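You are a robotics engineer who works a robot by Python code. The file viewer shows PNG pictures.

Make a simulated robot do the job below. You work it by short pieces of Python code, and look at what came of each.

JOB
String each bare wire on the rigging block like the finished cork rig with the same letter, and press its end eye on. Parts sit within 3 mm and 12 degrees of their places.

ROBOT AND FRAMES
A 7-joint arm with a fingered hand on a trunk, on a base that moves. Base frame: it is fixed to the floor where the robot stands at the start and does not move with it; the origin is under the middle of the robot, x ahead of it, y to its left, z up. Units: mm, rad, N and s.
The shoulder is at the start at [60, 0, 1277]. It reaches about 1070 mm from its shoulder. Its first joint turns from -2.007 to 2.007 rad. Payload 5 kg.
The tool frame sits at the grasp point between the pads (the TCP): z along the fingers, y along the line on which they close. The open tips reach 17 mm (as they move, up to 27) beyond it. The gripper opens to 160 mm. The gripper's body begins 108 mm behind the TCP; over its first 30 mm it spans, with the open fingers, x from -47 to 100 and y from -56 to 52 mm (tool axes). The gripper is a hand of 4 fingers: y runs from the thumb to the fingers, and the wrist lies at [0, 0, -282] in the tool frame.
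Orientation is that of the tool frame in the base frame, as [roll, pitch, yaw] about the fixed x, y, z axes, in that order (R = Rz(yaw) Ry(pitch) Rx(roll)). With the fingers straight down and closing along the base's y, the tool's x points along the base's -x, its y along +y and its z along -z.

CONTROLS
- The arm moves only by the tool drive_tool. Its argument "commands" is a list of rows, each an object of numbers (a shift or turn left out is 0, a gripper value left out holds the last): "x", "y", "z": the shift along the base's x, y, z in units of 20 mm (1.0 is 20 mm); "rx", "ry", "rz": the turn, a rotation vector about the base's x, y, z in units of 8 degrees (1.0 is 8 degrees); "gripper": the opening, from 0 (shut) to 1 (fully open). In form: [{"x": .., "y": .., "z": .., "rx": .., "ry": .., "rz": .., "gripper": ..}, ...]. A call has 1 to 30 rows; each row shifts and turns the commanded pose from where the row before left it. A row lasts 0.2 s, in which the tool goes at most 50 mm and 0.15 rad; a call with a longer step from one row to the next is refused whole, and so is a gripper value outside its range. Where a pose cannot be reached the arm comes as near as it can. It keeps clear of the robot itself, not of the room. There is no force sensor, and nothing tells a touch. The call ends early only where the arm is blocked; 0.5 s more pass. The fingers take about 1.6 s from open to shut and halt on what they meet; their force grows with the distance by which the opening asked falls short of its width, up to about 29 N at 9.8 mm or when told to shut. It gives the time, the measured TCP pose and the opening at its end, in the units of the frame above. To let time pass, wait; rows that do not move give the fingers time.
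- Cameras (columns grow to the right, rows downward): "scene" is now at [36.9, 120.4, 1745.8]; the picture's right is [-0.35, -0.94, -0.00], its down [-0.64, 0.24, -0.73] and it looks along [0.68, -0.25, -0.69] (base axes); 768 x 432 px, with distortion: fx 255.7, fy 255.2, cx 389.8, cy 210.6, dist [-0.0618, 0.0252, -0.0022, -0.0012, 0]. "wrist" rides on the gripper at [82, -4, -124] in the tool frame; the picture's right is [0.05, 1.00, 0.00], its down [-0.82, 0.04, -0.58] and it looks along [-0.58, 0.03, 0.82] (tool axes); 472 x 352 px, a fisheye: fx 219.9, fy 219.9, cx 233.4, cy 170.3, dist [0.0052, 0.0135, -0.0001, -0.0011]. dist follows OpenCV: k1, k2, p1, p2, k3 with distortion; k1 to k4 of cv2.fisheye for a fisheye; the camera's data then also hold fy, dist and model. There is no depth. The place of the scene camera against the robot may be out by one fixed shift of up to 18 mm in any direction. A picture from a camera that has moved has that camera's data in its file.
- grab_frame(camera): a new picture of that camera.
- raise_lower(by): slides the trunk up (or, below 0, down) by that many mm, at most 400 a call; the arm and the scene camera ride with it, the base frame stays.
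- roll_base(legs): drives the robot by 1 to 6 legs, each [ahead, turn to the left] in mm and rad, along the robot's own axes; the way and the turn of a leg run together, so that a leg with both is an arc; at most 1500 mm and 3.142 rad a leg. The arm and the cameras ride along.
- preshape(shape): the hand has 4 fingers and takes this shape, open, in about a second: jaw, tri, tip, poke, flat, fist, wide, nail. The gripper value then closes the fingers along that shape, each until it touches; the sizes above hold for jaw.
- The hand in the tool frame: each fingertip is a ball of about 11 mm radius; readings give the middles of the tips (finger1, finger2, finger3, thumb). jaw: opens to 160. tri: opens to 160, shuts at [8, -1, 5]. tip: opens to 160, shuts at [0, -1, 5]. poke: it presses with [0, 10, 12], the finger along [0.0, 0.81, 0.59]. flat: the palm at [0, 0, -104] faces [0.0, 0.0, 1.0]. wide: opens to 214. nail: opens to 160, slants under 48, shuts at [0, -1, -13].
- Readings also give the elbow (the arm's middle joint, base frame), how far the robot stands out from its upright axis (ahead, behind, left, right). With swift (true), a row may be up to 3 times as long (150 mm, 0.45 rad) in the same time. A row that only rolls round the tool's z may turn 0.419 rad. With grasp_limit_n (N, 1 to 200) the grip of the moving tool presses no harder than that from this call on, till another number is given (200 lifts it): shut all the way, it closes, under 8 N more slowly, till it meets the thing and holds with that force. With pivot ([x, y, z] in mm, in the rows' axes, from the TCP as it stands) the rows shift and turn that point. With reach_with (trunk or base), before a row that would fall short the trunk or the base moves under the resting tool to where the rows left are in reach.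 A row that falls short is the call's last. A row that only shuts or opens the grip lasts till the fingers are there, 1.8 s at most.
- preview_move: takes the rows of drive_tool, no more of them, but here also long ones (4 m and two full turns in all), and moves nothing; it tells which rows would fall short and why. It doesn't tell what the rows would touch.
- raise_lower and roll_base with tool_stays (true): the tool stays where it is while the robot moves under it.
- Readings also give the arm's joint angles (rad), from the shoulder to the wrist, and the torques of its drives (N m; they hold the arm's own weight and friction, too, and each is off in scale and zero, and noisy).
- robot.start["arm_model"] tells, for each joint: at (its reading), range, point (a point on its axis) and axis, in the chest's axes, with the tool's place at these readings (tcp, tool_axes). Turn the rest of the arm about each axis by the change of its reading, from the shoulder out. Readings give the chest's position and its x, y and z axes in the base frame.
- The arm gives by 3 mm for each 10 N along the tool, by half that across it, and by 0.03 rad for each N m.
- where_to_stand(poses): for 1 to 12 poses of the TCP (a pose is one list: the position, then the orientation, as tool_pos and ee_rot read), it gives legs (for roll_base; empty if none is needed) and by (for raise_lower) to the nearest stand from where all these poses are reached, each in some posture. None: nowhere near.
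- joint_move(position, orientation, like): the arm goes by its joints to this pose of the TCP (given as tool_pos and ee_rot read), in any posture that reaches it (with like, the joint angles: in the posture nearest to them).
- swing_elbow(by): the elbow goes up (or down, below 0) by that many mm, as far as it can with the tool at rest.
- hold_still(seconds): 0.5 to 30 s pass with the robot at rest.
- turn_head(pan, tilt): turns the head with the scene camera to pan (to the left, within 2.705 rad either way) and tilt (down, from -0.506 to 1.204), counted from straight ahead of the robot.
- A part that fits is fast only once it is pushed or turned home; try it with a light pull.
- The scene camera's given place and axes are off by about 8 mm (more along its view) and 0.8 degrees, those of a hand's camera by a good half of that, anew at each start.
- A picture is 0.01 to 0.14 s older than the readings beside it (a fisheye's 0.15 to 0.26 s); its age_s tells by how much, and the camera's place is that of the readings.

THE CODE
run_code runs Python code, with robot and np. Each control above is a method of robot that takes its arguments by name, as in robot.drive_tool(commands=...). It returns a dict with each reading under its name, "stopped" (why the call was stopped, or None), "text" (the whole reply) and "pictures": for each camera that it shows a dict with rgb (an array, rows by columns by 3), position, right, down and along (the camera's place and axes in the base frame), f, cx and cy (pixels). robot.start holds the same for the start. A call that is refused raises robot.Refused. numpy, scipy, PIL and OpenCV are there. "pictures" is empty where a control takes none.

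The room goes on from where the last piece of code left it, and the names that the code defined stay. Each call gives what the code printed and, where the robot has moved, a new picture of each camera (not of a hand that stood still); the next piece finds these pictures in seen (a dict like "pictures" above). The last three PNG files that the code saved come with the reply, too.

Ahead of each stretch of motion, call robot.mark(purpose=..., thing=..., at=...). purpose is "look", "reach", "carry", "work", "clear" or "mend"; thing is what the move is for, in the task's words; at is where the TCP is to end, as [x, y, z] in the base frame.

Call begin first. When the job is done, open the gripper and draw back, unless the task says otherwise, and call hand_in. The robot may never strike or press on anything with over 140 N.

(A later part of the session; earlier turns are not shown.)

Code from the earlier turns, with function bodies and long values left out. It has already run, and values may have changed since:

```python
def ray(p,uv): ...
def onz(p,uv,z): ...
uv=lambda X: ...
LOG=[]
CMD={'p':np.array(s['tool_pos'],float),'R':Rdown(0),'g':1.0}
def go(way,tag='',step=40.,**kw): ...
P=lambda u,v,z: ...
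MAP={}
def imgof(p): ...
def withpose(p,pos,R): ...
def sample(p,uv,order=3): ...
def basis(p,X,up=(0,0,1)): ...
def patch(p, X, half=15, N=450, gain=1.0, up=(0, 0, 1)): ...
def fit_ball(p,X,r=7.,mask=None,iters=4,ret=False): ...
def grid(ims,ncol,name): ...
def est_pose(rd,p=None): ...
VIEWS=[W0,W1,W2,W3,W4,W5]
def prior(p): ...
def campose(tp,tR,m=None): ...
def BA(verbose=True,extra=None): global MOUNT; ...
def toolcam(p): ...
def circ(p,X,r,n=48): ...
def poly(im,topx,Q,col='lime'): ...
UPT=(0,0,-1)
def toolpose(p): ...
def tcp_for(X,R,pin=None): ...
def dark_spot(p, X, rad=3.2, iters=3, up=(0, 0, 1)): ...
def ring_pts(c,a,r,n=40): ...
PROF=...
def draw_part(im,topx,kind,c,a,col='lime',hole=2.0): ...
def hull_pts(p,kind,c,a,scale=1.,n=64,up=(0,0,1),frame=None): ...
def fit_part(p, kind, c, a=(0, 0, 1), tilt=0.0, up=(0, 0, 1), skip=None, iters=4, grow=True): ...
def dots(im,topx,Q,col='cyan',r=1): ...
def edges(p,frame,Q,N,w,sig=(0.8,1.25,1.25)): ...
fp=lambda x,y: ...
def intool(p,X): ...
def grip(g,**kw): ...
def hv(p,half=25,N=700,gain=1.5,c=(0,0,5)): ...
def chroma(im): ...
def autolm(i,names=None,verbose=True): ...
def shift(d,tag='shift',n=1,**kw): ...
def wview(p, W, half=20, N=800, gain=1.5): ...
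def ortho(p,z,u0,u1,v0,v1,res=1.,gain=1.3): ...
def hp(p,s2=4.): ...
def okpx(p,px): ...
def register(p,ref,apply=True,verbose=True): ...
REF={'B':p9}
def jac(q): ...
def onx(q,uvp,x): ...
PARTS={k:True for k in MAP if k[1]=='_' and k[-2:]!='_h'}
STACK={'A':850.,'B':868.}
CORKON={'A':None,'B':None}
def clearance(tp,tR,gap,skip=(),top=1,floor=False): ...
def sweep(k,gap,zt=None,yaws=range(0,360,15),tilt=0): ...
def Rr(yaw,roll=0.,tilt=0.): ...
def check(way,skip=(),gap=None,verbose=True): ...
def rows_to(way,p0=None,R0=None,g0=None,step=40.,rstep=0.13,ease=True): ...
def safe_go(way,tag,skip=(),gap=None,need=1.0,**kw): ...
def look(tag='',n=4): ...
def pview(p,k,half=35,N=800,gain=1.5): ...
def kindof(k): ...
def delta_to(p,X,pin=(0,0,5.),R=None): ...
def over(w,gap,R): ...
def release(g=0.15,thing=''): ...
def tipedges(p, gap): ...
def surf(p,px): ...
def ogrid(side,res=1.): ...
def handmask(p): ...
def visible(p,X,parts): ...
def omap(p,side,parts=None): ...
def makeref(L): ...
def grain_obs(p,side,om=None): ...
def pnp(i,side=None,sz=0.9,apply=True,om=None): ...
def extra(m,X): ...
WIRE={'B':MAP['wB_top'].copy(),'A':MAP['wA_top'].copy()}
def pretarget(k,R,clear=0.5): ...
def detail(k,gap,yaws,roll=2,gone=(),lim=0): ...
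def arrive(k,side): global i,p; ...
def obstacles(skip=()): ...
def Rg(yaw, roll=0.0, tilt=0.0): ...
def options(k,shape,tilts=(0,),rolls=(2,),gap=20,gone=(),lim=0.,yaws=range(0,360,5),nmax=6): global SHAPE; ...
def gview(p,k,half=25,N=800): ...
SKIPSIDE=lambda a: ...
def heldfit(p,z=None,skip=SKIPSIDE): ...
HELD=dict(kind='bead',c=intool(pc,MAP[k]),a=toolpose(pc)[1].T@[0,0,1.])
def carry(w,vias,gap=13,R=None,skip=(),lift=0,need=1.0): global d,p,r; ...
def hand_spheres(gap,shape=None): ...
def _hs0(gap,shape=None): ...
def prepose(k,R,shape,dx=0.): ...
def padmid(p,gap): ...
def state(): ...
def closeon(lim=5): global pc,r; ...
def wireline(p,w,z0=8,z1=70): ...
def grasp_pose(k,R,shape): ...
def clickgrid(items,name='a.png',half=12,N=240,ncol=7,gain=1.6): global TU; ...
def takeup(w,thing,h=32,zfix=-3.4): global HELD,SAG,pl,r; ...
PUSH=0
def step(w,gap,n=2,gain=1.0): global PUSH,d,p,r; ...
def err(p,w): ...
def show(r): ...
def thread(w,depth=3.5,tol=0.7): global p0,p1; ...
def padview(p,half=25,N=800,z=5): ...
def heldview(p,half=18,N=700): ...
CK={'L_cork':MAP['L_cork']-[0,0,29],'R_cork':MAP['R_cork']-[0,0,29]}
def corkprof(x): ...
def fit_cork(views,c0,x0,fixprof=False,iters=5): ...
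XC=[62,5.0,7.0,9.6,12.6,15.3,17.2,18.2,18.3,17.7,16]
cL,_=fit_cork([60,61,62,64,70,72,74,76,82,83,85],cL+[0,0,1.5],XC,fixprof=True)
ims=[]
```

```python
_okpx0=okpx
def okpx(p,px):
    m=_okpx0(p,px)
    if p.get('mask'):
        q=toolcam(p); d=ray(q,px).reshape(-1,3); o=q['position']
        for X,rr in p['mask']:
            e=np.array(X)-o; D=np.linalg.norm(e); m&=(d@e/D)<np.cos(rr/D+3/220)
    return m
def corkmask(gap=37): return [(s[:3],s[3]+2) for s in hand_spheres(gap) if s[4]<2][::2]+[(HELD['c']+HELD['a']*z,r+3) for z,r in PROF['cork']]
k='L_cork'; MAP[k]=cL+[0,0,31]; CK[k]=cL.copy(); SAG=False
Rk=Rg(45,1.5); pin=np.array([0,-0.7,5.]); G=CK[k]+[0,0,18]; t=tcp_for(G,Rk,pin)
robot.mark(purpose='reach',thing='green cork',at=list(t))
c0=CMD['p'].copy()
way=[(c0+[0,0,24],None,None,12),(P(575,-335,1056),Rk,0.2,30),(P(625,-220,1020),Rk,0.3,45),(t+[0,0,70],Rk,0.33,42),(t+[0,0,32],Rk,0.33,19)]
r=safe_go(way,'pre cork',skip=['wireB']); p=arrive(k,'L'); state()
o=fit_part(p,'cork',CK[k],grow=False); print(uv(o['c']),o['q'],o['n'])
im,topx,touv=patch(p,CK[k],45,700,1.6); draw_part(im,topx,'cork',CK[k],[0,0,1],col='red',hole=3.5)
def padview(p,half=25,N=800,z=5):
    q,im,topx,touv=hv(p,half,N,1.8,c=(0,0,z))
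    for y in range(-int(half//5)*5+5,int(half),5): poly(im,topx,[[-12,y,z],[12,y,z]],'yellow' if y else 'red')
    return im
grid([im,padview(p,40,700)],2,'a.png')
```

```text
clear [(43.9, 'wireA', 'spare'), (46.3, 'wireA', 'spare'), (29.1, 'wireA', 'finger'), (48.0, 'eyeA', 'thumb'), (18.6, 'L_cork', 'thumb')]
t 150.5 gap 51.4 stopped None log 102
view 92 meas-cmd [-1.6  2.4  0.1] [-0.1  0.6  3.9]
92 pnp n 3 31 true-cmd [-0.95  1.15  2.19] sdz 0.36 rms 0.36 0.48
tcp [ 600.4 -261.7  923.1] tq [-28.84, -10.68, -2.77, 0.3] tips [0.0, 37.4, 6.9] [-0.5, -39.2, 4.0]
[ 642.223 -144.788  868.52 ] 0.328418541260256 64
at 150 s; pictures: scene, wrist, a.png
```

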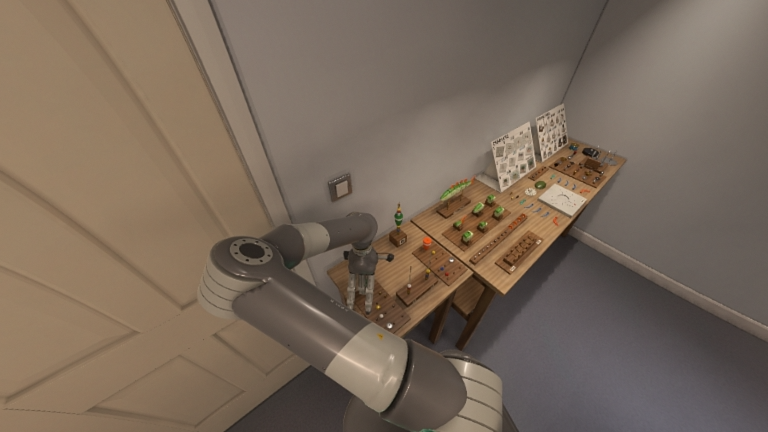

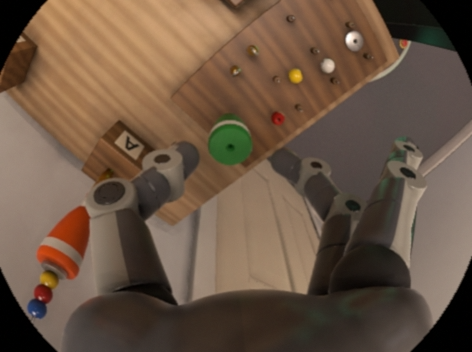

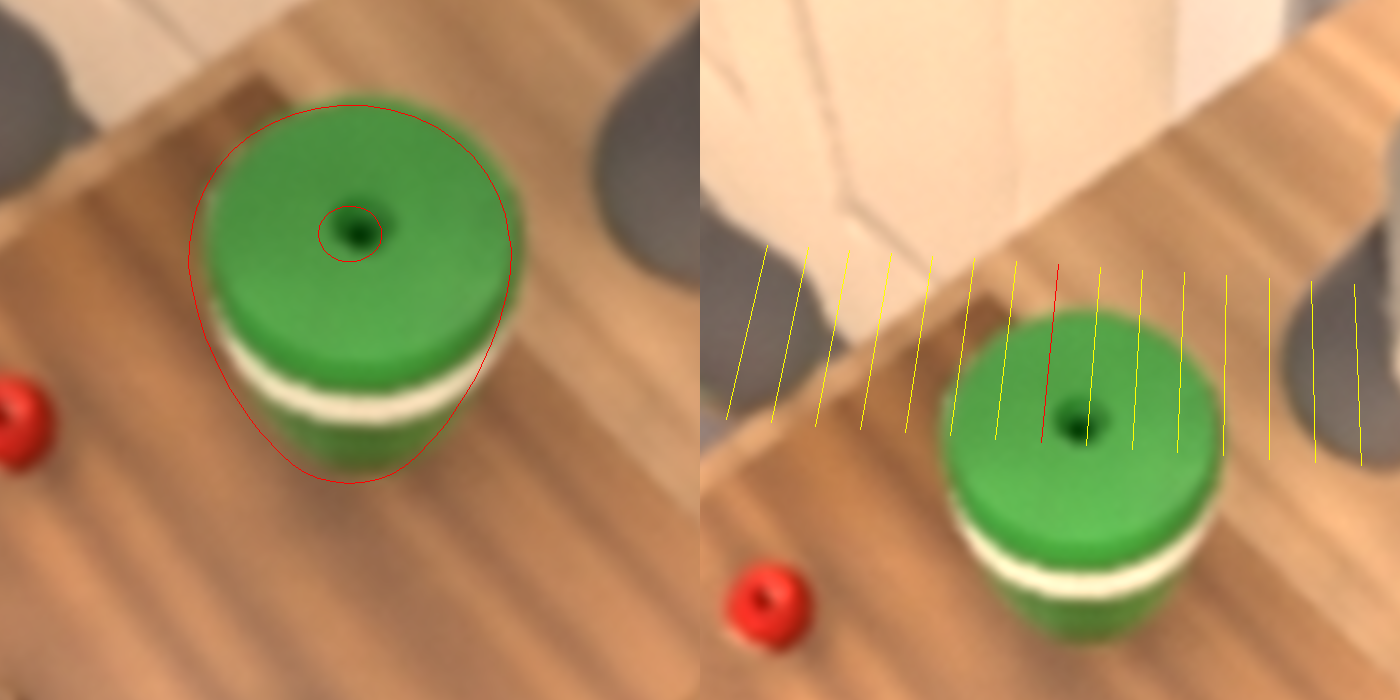

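```python
cL,_=fit_cork([60,64,70,74,82,85,92,92],cL,XC,fixprof=True)
o=fit_part(p,'cork',cL,grow=False); X=onz(p,o['uv'],cL[2]); print(uv(X)); CK[k]=X
d=delta_to(p,CK[k]+[0,0,18],[0,-0.7,5.])
r=go([(CMD['p']+[d[0],d[1],-10],None,0.3,12),(CMD['p']+d,None,0.29,12)],'down'); p=arrive(k,'L'); state()
o=fit_part(p,'cork',CK[k],grow=False); X=onz(p,o['uv'],CK[k][2]); print(uv(X),o['q'],o['n'],intool(p,X+[0,0,18]))
im,topx,touv=patch(p,CK[k],45,700,1.6); draw_part(im,topx,'cork',CK[k],[0,0,1],col='red',hole=3.5)
grid([im,padview(p,40,700)],2,'a.png')
```

```text
centre [ 642.43 -143.98  867.39] x [62.   5.   7.   9.6 12.6 15.3 17.2 18.2 18.3 17.7 16. ] med 0.21
[[-0.2, 0.0], [-0.1, 0.1], [0.1, 0.0], [-0.0, -0.0], [-0.1, 0.0], [-0.1, -0.0], [0.2, -0.1], [0.2, -0.1]]
[ 642.623 -144.319  867.393]
part in tool [-1.96 -4.13 37.6 ] move [  3.04  -0.98 -32.69]
t 151.5 gap 47.4 stopped None log 103
view 93 meas-cmd [-2.7 -0.1  0.1] [0.1 0.7 3.6]
93 pnp n 2 29 true-cmd [-1.16 -0.74  1.8 ] sdz 0.32 rms 0.37 0.37
tcp [ 603.2 -264.6  890. ] tq [-29.78, -10.47, -2.2, 0.39] tips [0.0, 34.1, 6.3] [0.5, -35.8, 4.8]
[ 642.636 -144.405  867.393] 0.206062963036614 61 [-1.196  0.672  4.643]
at 151 s; pictures: scene, wrist, a.png
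```

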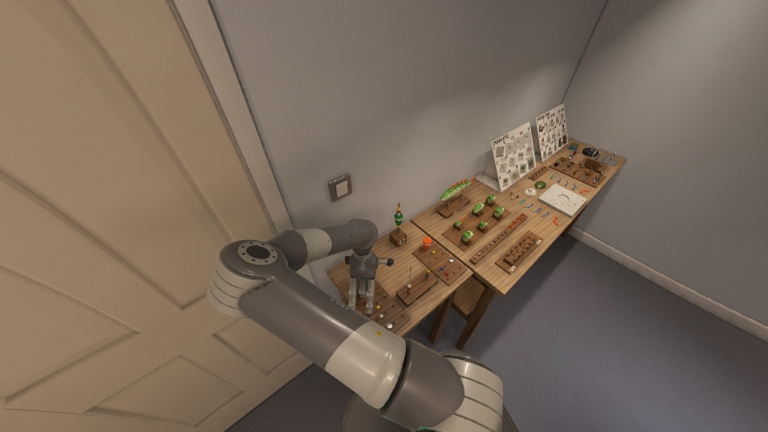

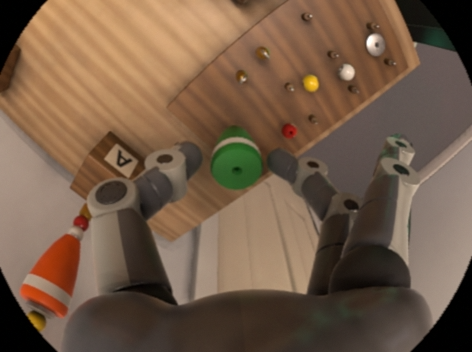

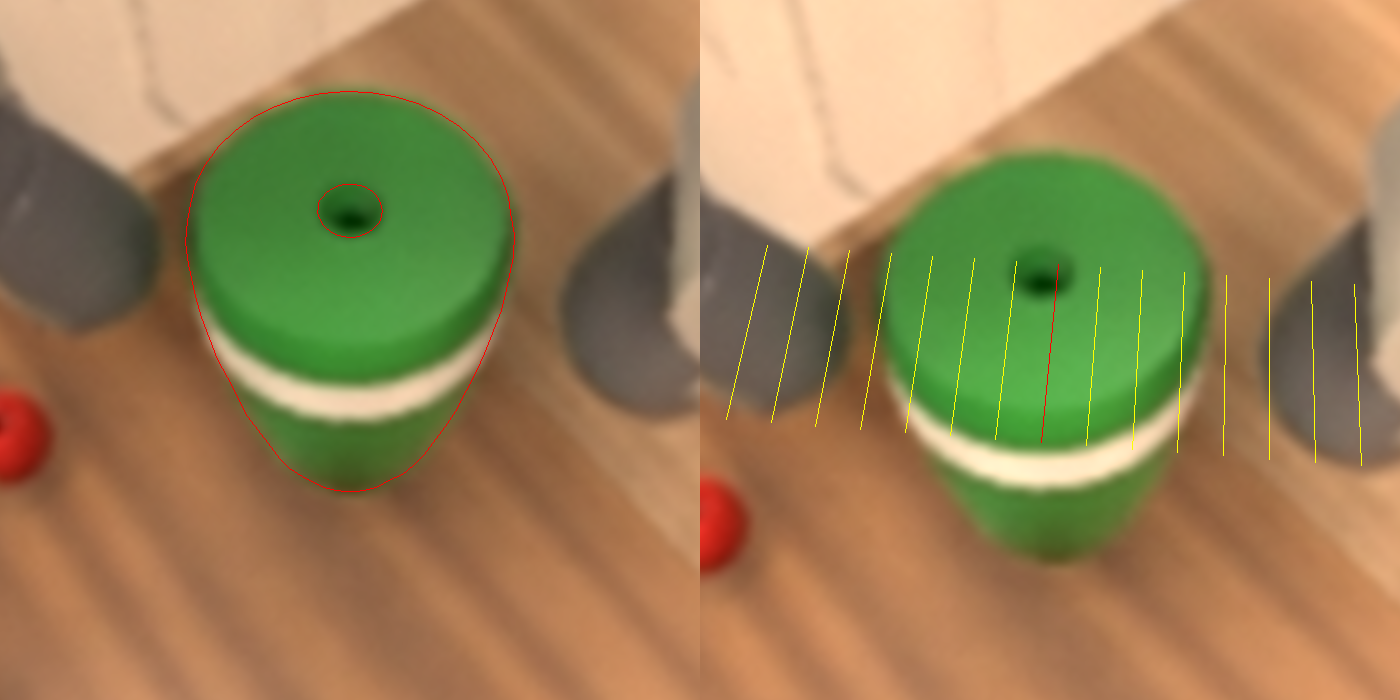

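```python
CK[k]=X; pb=p
t=CMD['p']+CMD['R']@[-0.7,0.6,0]
r=go([(t,None,None,5),(t,None,0.0,5)],'grip',grasp_limit_n=9)
pc=look(); autolm(len(VIEWS)-1,verbose=False); pnp(len(VIEWS)-1,'L',sz=2); p=pc; state()
HELD=dict(kind='cork',c=intool(p,CK[k]),a=toolpose(p)[1].T@[0,0,1.]); print(HELD)
def corkfit(p,tilt=0.1):
    q=toolcam(p); o=fit_part(q,'cork',HELD['c'],HELD['a'],tilt=tilt,up=UPT,grow=False); b=o['c']-o['a']*31
    print('cork c',o['c'].round(2),'a',o['a'].round(3),'bottom',b.round(2),'q %.2f n %d'%(o['q'],o['n'])); return o
o=corkfit(p); heldview(p,42,800)[0].save('a.png')
```

```text
t 153.2 gap 33.1 stopped None log 104
view 94 meas-cmd [-0.7  0.5 -0.6] [-0.5 -0.3  3.5]
94 pnp n 2 24 true-cmd [-0.79 -0.87  1.71] sdz 0.37 rms 0.33 0.45
tcp [ 603.8 -263.8  889.9] tq [-30.09, -9.66, -2.72, 0.28] tips [0.1, 26.4, 5.4] [0.4, -28.4, 4.3]
{'kind': 'cork', 'c': array([-0.264, -0.073, 22.56 ]), 'a': array([ 0.   ,  0.026, -1.   ])}
cork c [-0.55 -0.42 22.42] a [-0.002  0.043 -0.999] bottom [-0.48 -1.75 53.39] q 0.23 n 57
at 153 s; pictures: scene, wrist, a.png
```

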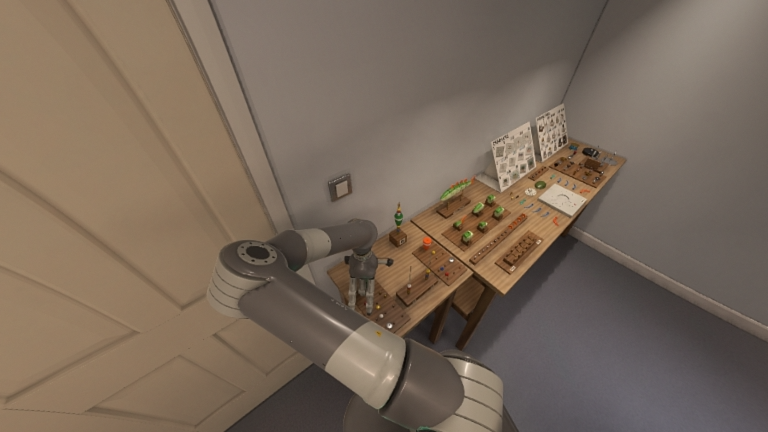

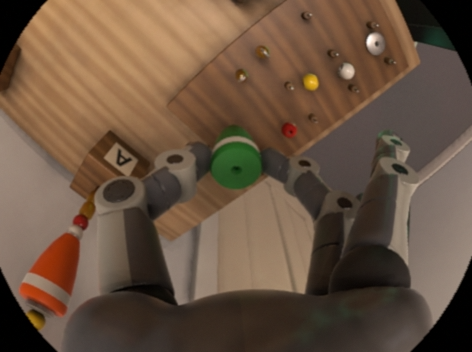

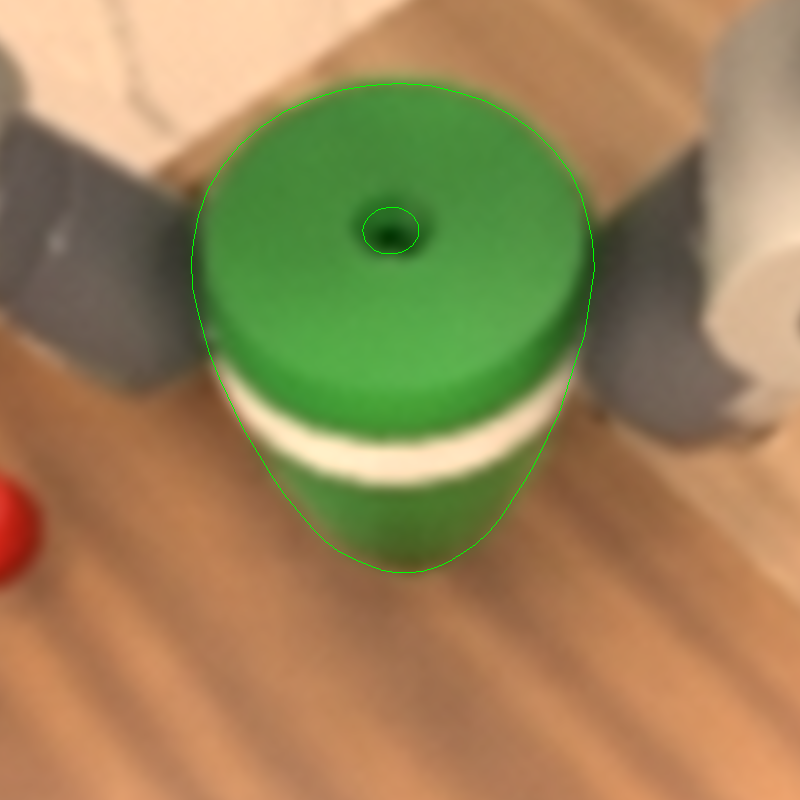

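```python
SAG=True; PARTS[k]=False
robot.mark(purpose='carry',thing='green cork',at=list(WIRE['B']+[0,0,20]))
def carry(w,vias,gap=13,R=None,skip=(),lift=0,need=1.0,hg=10):
    global p,d,r
    t=over(w,gap,R); c0=CMD['p'].copy()
    way=([(c0+[0,0,lift],None,0,8)] if lift else [])+vias+[(t+[0,0,13]+P(1,-2,0),R,0,36),(t,R,0,7)]
    r=safe_go(way,'over '+w,gap=hg,skip=skip,need=need); p=look()
    if HELD['kind']=='cork': p['mask']=corkmask()
    register(p,REF[w]); d=err(p,w)
RB=Rg(45,2.0)
carry('B',[(P(638,-160,1000),RB,0,32),(P(615,-250,1092),RB,0,44),(P(565,-335,1112),RB,0,35)],R=RB,lift=24,hg=37,gap=14)
o=corkfit(p)
grid([wview(p,WIRE['B'],50,750)[0],heldview(p,42,750)[0]],2,'a.png')
```

```text
clear [(37.5, 'L_red', 'finger'), (44.5, 'eyeA', 'thumb'), (60.6, 'eyeA', 'thumb'), (68.9, 'wireA', 'finger'), (68.4, 'wireB', 'finger'), (56.4, 'wireB', 'thumb')]
t 156.8 gap 33.2 stopped None log 105
view 95 meas-cmd [-0.8  1.  -1.4] [-0.7  1.6 -4.6]
reg n 8877 corr 0.99 true-cmd [0.047 0.872 0.676] [ 0.    -0.    -0.006]
wire-bore [ -0.07  -0.7  -12.48] tool [ 0.46 -0.97 12.45]
cork c [-0.61 -0.35 22.38] a [-0.004  0.038 -0.999] bottom [-0.47 -1.54 53.36] q 0.24 n 59
gap 12.48 goal px [373. 481.]
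at 157 s; pictures: scene, wrist, a.png
```

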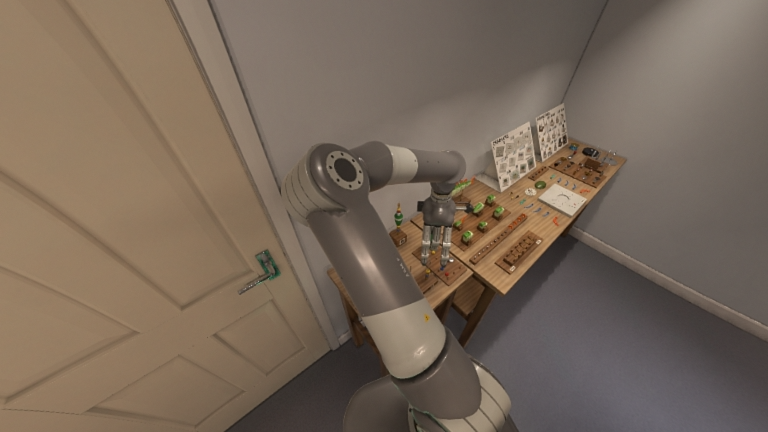

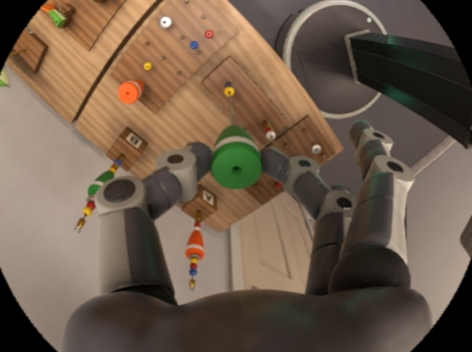

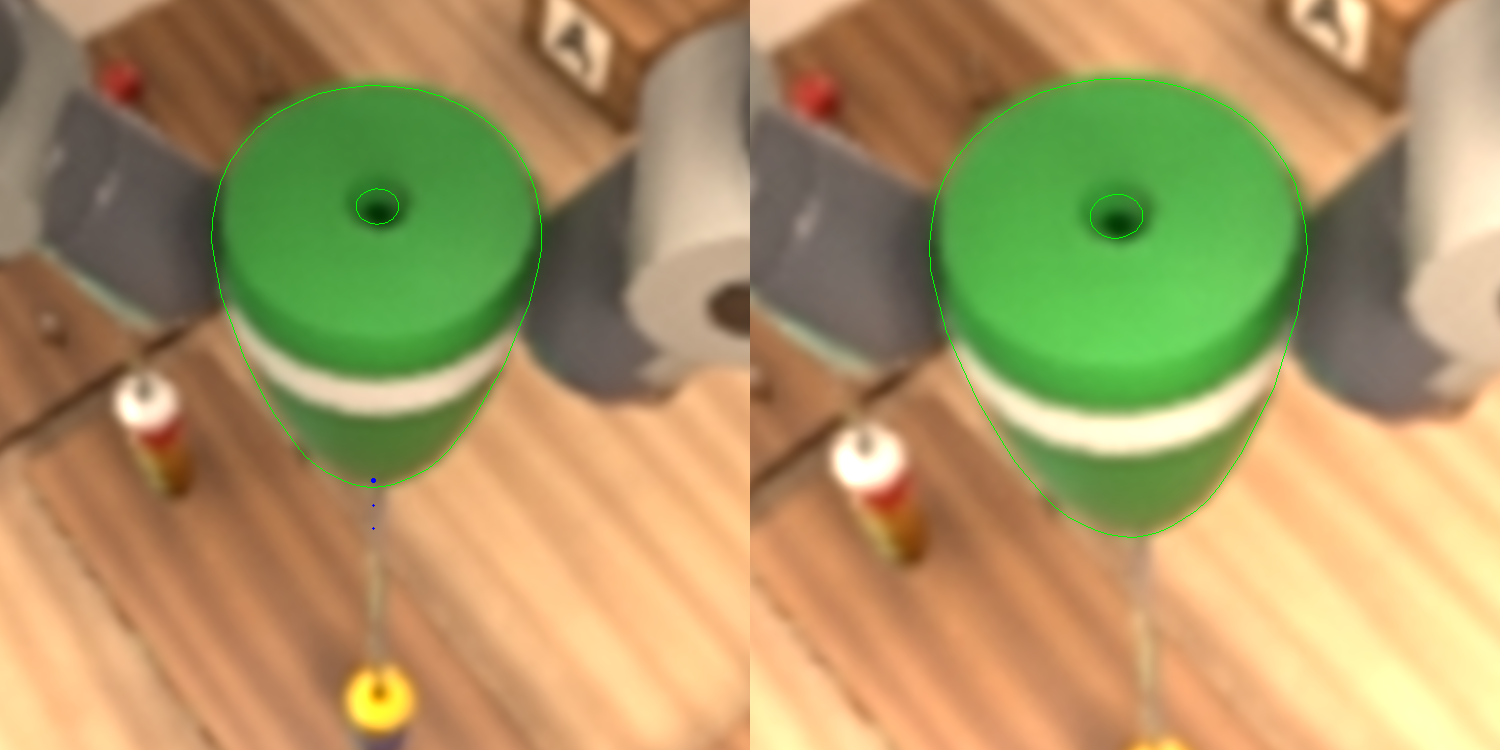

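```python
HELD['c']=np.array([-0.45,-0.3,22.5]); a=np.array([-0.002,0.034,-1]); HELD['a']=a/np.linalg.norm(a); d=err(p,'B')
def step(w,gap,n=2,gain=1.0):
    global p,d,r,PUSH
    q0=np.array(LOG[-1]['joint torques']); r=shift([d[0]*gain,d[1]*gain,d[2]+gap],n=n); p=look()
    if HELD['kind']=='cork': p['mask']=corkmask()
    register(p,REF[w],verbose=False); d=err(p,w)
    J=jac(r['joint angles'])[:3,:4]/1e3; F=np.linalg.solve(J@J.T+0.02*np.diag([1,1,0]),J@(np.array(r['joint torques'])-q0)[:4]); PUSH=-F[2]; print('push change %.1f N'%PUSH); return p
p0=step('B',3.0)
if np.hypot(d[0],d[1])>0.9: p0=step('B',min(2,-d[2]),n=1)
p1=step('B',-6,n=3); o=corkfit(p1)
grid([wview(pp,WIRE['B'],50,700)[0] for pp in (p0,p1)],2,'a.png')
```

```text
wire-bore [ -0.44  -0.37 -12.53] tool [ 0.58 -0.5  12.52]
t 157.5 gap 33.2 stopped None log 106
view 96 meas-cmd [ 0.6  0.5 -0.5] [-1.3  1.  -4.8]
wire-bore [ 0.03  0.12 -3.11] tool [-0.1  -0.03  3.11]
push change -1.8 N
t 158.3 gap 33.2 stopped None log 107
view 97 meas-cmd [0.2 0.5 0.1] [-2.2  0.5 -4.7]
wire-bore [0.15 0.14 4.91] tool [-0.2  0.2 -4.9]
push change 0.1 N
cork c [-0.7  -0.32 22.36] a [-0.003  0.053 -0.999] bottom [-0.61 -1.96 53.32] q 0.13 n 55
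gap 3.11 goal px [350. 426.]
gap -4.91 goal px [350. 405.]
at 158 s; pictures: scene, wrist, a.png
```

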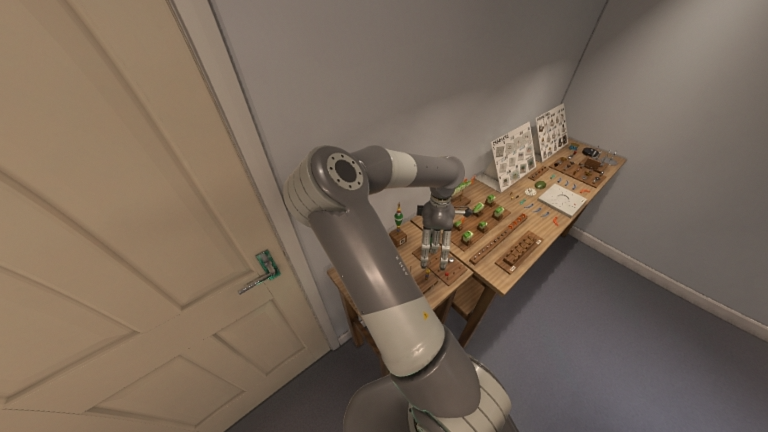

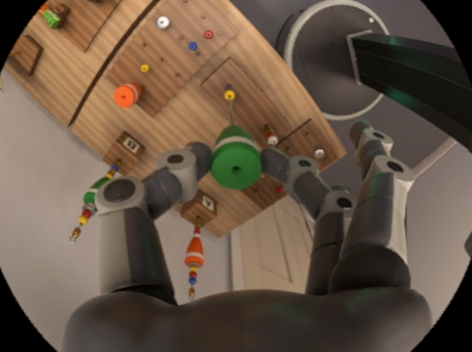

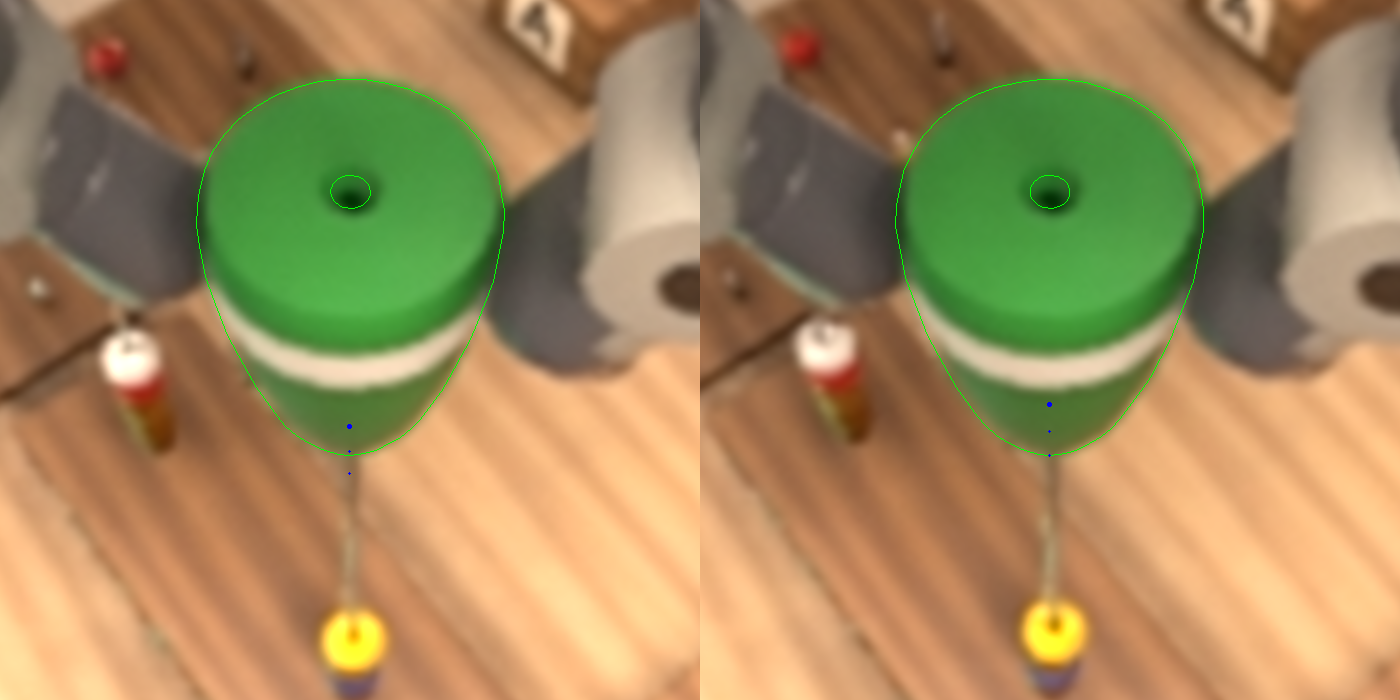

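```python
p0=step('B',-17,n=2); o=corkfit(p0)
if PUSH<5 and abs(o['c'][2]-22.4)<0.7 and abs(o['a'][0])<0.04:
    p1=step('B',-69,n=5); o=corkfit(p1)
grid([wview(pp,WIRE['B'],50,700)[0] for pp in (p0,p)],2,'a.png')
```

```text
t 159.0 gap 33.2 stopped None log 108
view 98 meas-cmd [-0.2  0.8 -0.4] [-0.5 -0.1 -5.3]
wire-bore [-0.24  0.32 15.75] tool [  0.02   0.95 -15.72]
push change -3.6 N
cork c [-0.69 -0.31 22.37] a [ 0.     0.054 -0.999] bottom [-0.69 -1.99 53.32] q 0.11 n 57
t 160.4 gap 33.2 stopped None log 109
view 99 meas-cmd [0.5 0.9 0.2] [-2.   0.3 -4.9]
wire-bore [-0.61 -0.22 70.62] tool [  0.78   2.5  -70.57]
push change -2.4 N
cork c [-0.4  -0.27 22.52] a [-0.002  0.036 -0.999] bottom [-0.33 -1.38 53.5 ] q 0.14 n 56
gap -15.75 goal px [350. 373.]
gap -70.62 goal px [350. 149.]
at 160 s; pictures: scene, wrist, a.png
```

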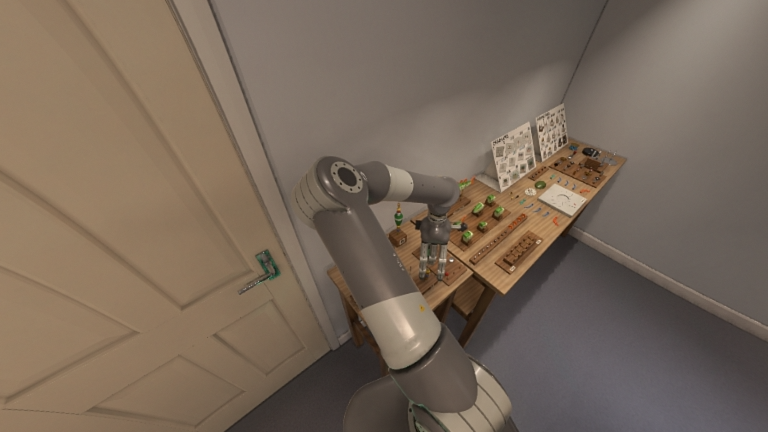

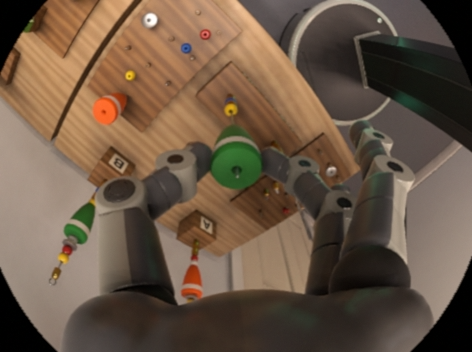

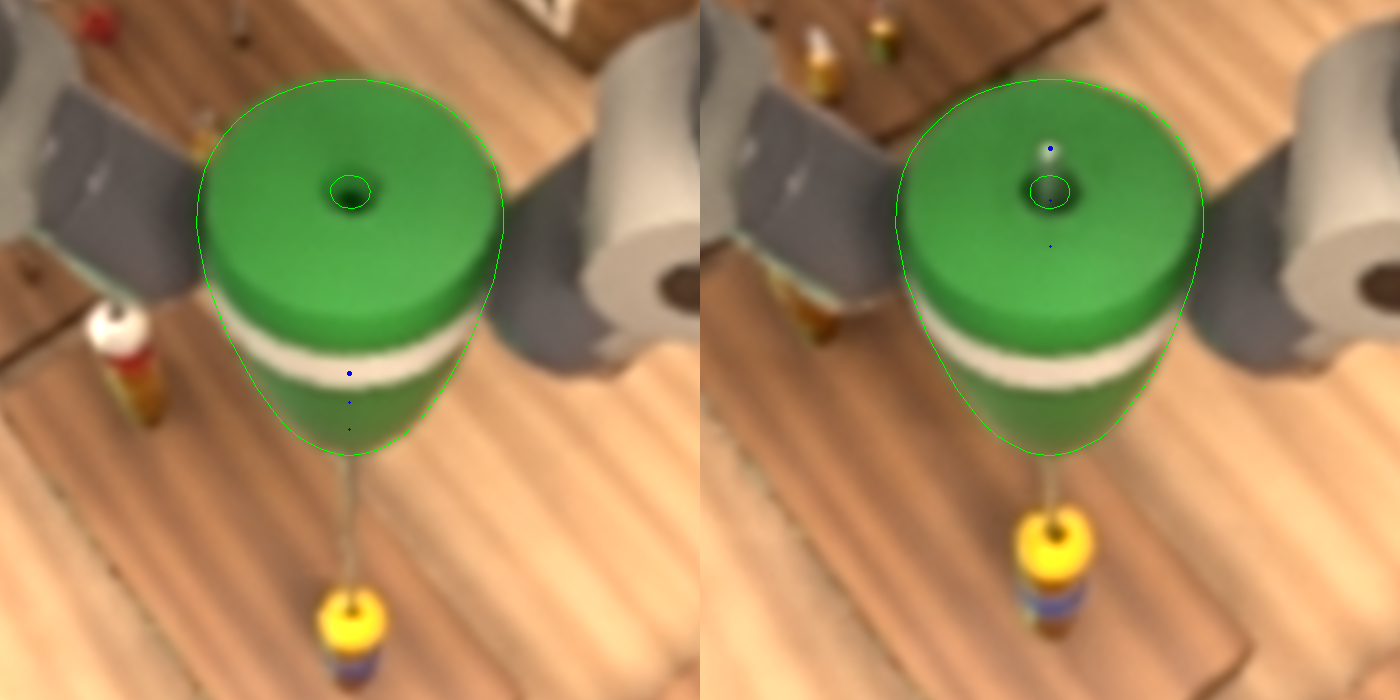

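```python
release(0.31,'green cork on wire B'); STACK['B']=967; CORKON['B']=967; SAG=False
cR,_=fit_cork([5,17,18,23,24,32,33,38,39,47,48],MAP['R_cork']-[0,0,31],XC,fixprof=True)
ims=[]
for j in (5,17,23,32,47,48):
    im,topx,touv=patch(VIEWS[j],cR,45,450,1.6); draw_part(im,topx,'cork',cR,[0,0,1],col='blue',hole=3.5); ims.append(im)
grid(ims,3,'a.png')
```

```text
t 161.9 gap 49.2 stopped None [0.0, 34.6, 5.5] [-0.1, -36.1, 3.9]
centre [ 649.91 -473.51  867.07] x [62.   5.   7.   9.6 12.6 15.3 17.2 18.2 18.3 17.7 16. ] med 0.22
[[-0.1, -0.0], [0.0, 0.1], [-0.0, 0.1], [0.0, -0.0], [0.0, -0.0], [-0.0, -0.0], [0.1, 0.1], [0.1, -0.1], [0.1, -0.1], [-0.1, 0.0], [-0.0, -0.1]]
at 162 s; pictures: scene, wrist, a.png
```

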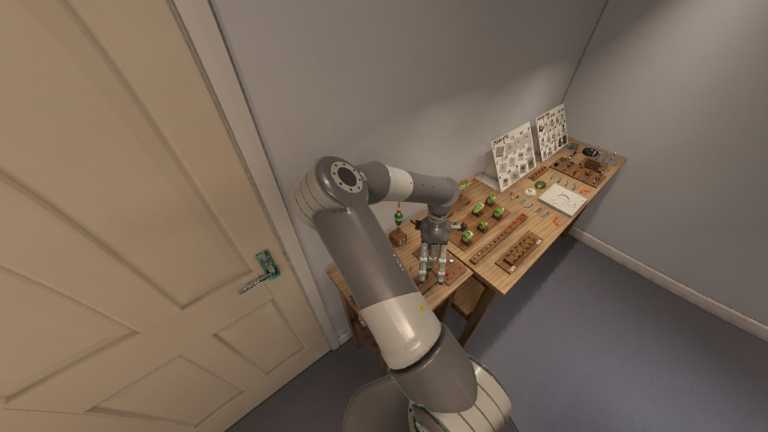

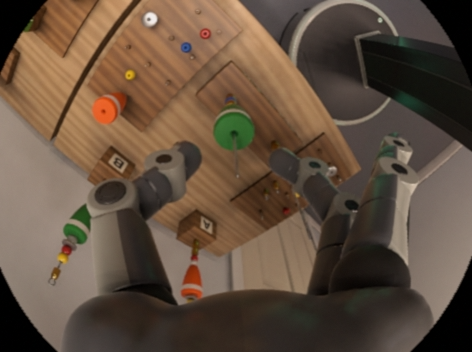

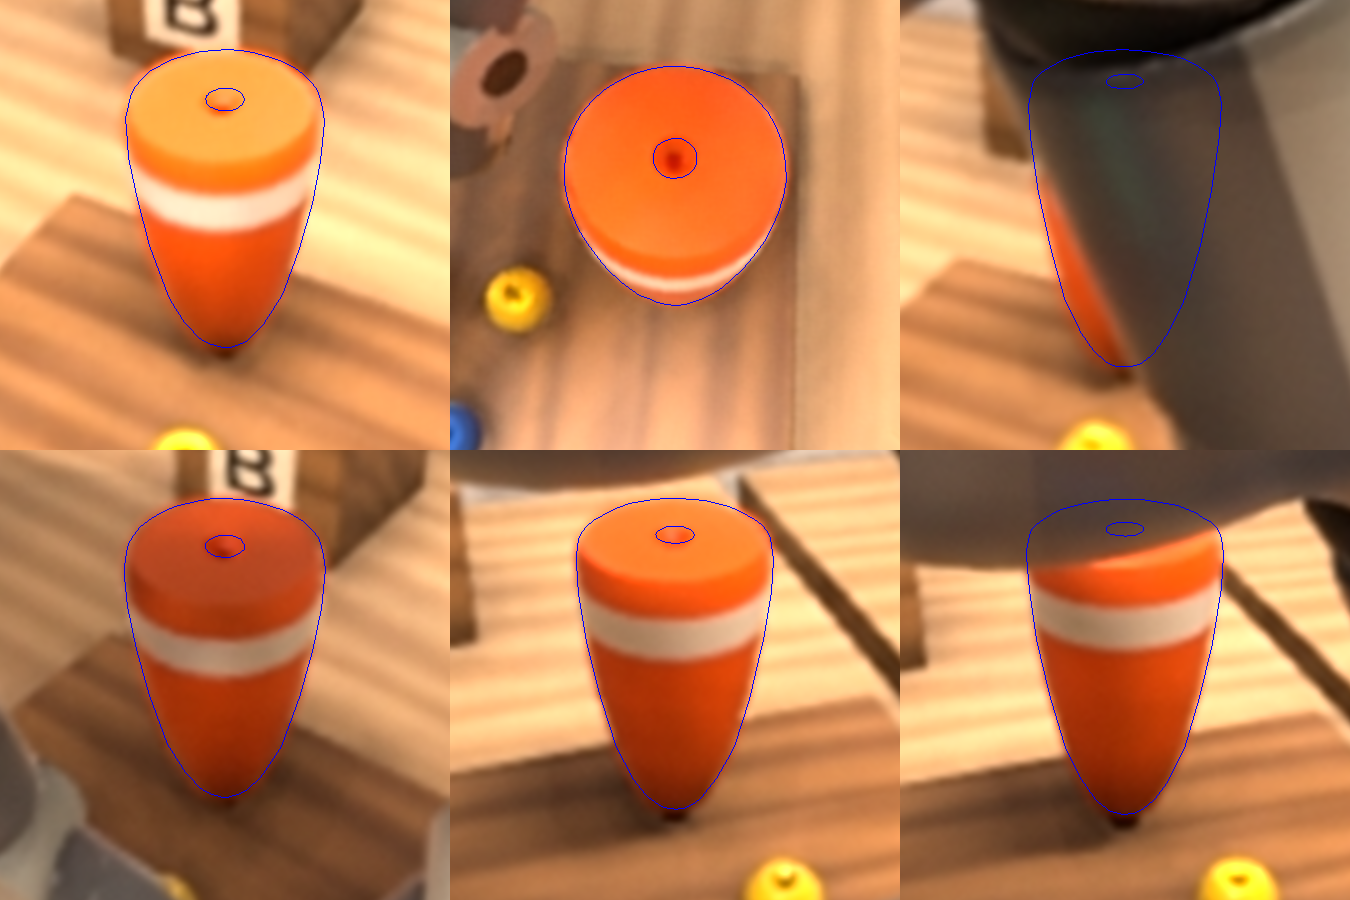

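```python
k='R_cork'; CK[k]=cR.copy(); MAP[k]=cR+[0,0,31]
Rk=Rg(20,1.5); G=CK[k]+[0,0,18]; t=tcp_for(G,Rk,[0,-0.7,5.])
robot.mark(purpose='reach',thing='orange cork',at=list(t))
c0=CMD['p'].copy()
way=[(c0+[0,0,30]+CMD['R']@[-14,0,0],None,None,17),(P(590,-385,1060),Rg(35,1.5),None,30),(P(642,-455,1015),Rk,None,38),(t+[0,0,70],Rk,None,35),(t+[0,0,30],Rk,None,20)]
r=safe_go(way,'pre cork',need=5); p=arrive(k,'R'); state()
o=fit_part(p,'cork',CK[k],grow=False); X=onz(p,o['uv'],CK[k][2]); print(uv(X),o['q'],o['n'],intool(p,X+[0,0,18]))
im,topx,touv=patch(p,CK[k],45,600,1.6); draw_part(im,topx,'cork',CK[k],[0,0,1],col='blue',hole=3.5)
grid([im,padview(p,40,600)],2,'a.png')
```

```text
clear [(23.2, 'wireB', 'finger'), (16.9, 'wireB', 'finger'), (20.0, 'wireB', 'spare'), (18.8, 'corkB', 'spare'), (15.3, 'corkB', 'spare')]
t 164.8 gap 49.6 stopped None log 111
view 100 meas-cmd [-0.4  0.7 -0.5] [-1.1  1.7 -2.8]
100 pnp n 2 55 true-cmd [-0.61  0.59  1.46] sdz 0.27 rms 0.33 0.34
tcp [ 548.  -586.8  919.3] tq [-37.92, -10.59, -3.37, 0.41] tips [0.0, 34.6, 5.5] [-0.1, -36.1, 3.9]
[ 649.885 -473.277  867.067] 0.23604135603548207 64 [-0.625 -1.701 34.242]
at 165 s; pictures: scene, wrist, a.png
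```

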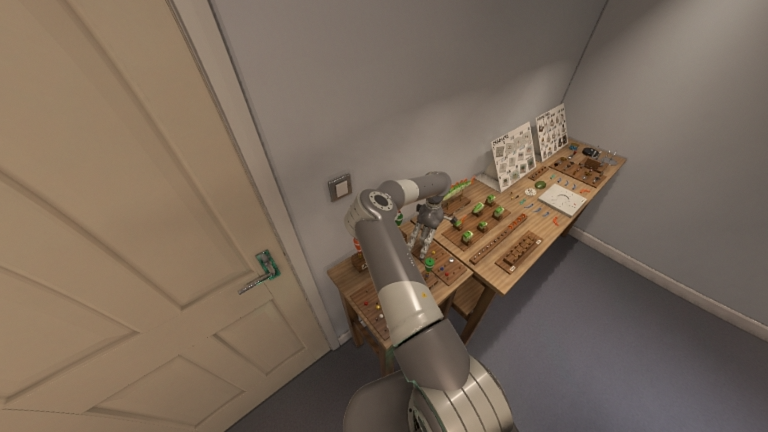

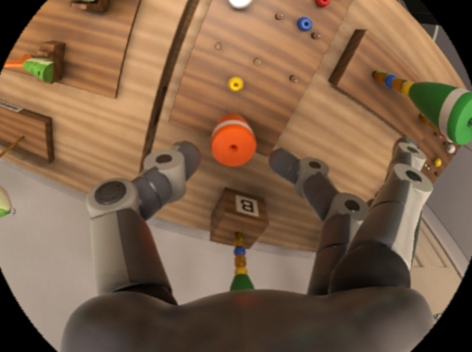

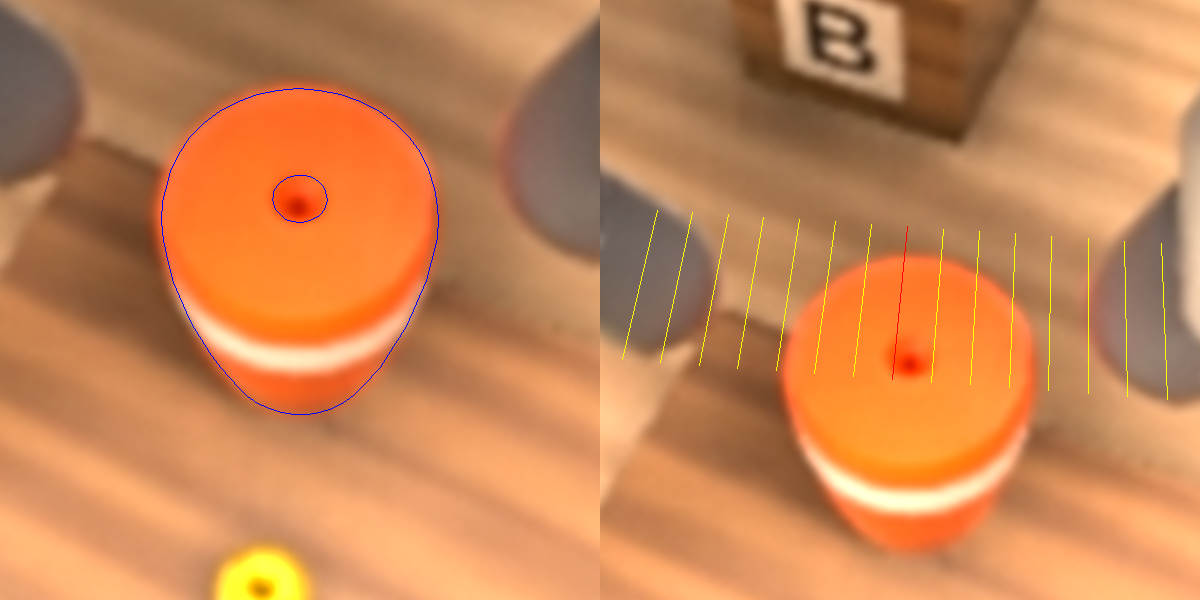

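```python
CK[k]=X; d=delta_to(p,CK[k]+[0,0,18],[0,-0.5,5.])
t=CMD['p']+d
r=go([(t+[0,0,8],None,None,12),(t,None,None,8)],'down'); p=arrive(k,'R')
o=fit_part(p,'cork',CK[k],grow=False); CK[k]=onz(p,o['uv'],CK[k][2]); e=intool(p,CK[k]+[0,0,18]); print(e)
assert np.abs(e-[0,-0.5,5]).max()<3
t=CMD['p']+CMD['R']@[e[0]*.6,(e[1]+.3)*.6,0]
r=go([(t,None,None,5),(t,None,0.0,5)],'grip',grasp_limit_n=9)
pc=look(); autolm(len(VIEWS)-1,verbose=False); pnp(len(VIEWS)-1,'R',sz=2); p=pc; state()
HELD=dict(kind='cork',c=intool(p,CK[k]),a=toolpose(p)[1].T@[0,0,1.]); print(HELD)
o=corkfit(p); heldview(p,42,700)[0].save('a.png')
```

```text
part in tool [-0.62 -1.7  34.24] move [  0.66  -0.34 -29.26]
t 165.8 gap 49.6 stopped None log 112
view 101 meas-cmd [-0.9  0.7 -1. ] [-1.5  1.4 -2.7]
101 pnp n 4 54 true-cmd [-0.64  0.2   2.18] sdz 0.24 rms 0.24 0.38
[-0.175 -0.259  5.733]
t 167.5 gap 32.1 stopped None log 113
view 102 meas-cmd [-0.8  0.8 -0.4] [-1.8  0.1 -3.5]
102 pnp n 3 54 true-cmd [-0.92  0.24  2.05] sdz 0.24 rms 0.28 0.36
tcp [ 548.4 -587.5  890.7] tq [-37.58, -10.06, -3.52, 0.26] tips [-0.3, 25.5, 6.5] [-0.5, -29.9, 3.5]
{'kind': 'cork', 'c': array([-0.319, -0.793, 23.587]), 'a': array([-0.001,  0.024, -1.   ])}
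cork c [-0.34 -0.97 23.58] a [ 0.     0.022 -1.   ] bottom [-0.34 -1.66 54.57] q 0.12 n 63
at 167 s; pictures: scene, wrist, a.png
```

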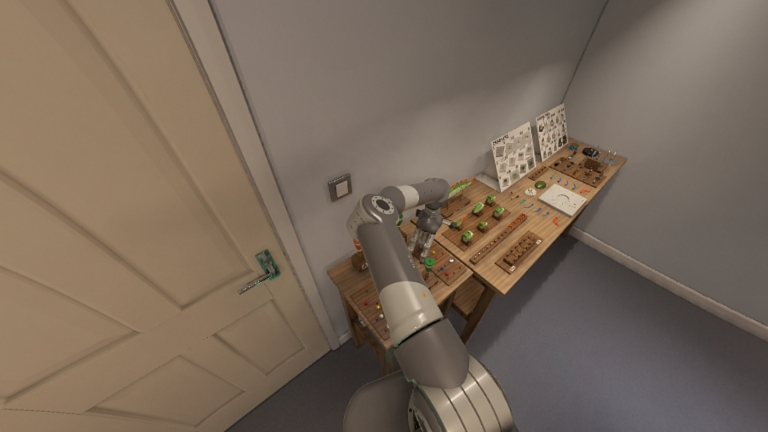

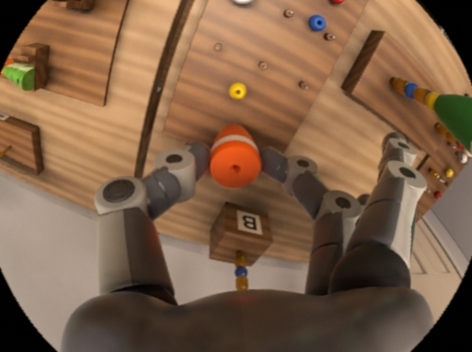

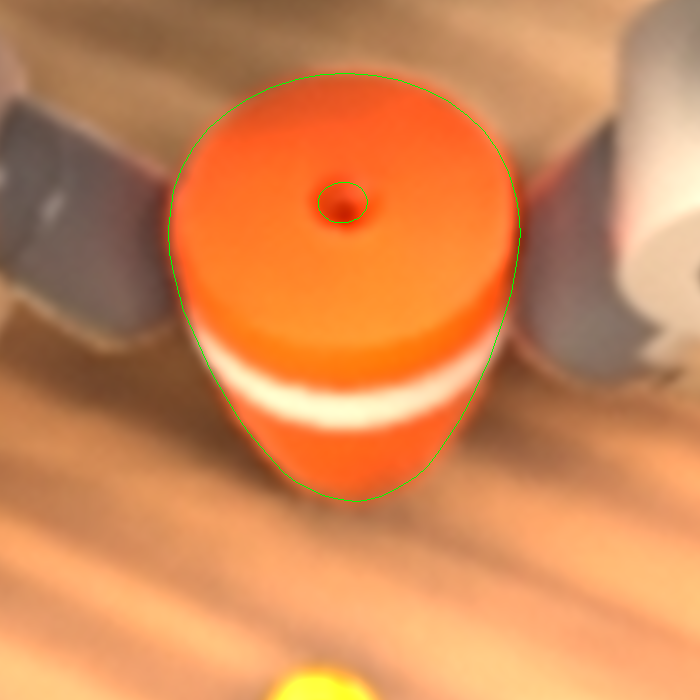

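```python
SAG=True; PARTS[k]=False
robot.mark(purpose='carry',thing='orange cork',at=list(WIRE['A']+[0,0,20]))
RA=Rg(20,1.4)
carry('A',[(P(650,-468,1005),RA,0,32),(P(630,-400,1090),RA,0,38),(P(570,-295,1114),RA,0,42)],R=RA,lift=24,hg=37,gap=14)
o=corkfit(p)
grid([wview(p,WIRE['A'],50,700)[0],heldview(p,42,700)[0]],2,'a.png')
```

```text
clear [(16.2, 'corkB', 'spare'), (15.8, 'corkB', 'spare'), (31.5, 'wireB', 'spare'), (72.7, 'wireA', 'spare'), (68.1, 'wireA', 'finger'), (57.1, 'wireA', 'thumb')]
t 171.2 gap 31.7 stopped None log 114
view 103 meas-cmd [-1.   1.6  0.6] [-1.1 -0.2 -2.1]
reg n 9718 corr 0.97 true-cmd [-0.867  1.093  1.262] [ 0.001 -0.001 -0.003]
wire-bore [  0.8   -0.94 -13.06] tool [-0.62 -1.39 13.03]
cork c [-0.4  -0.93 23.55] a [-0.007  0.021 -1.   ] bottom [-0.19 -1.59 54.54] q 0.18 n 62
gap 13.06 goal px [350. 450.]
at 171 s; pictures: scene, wrist, a.png
```

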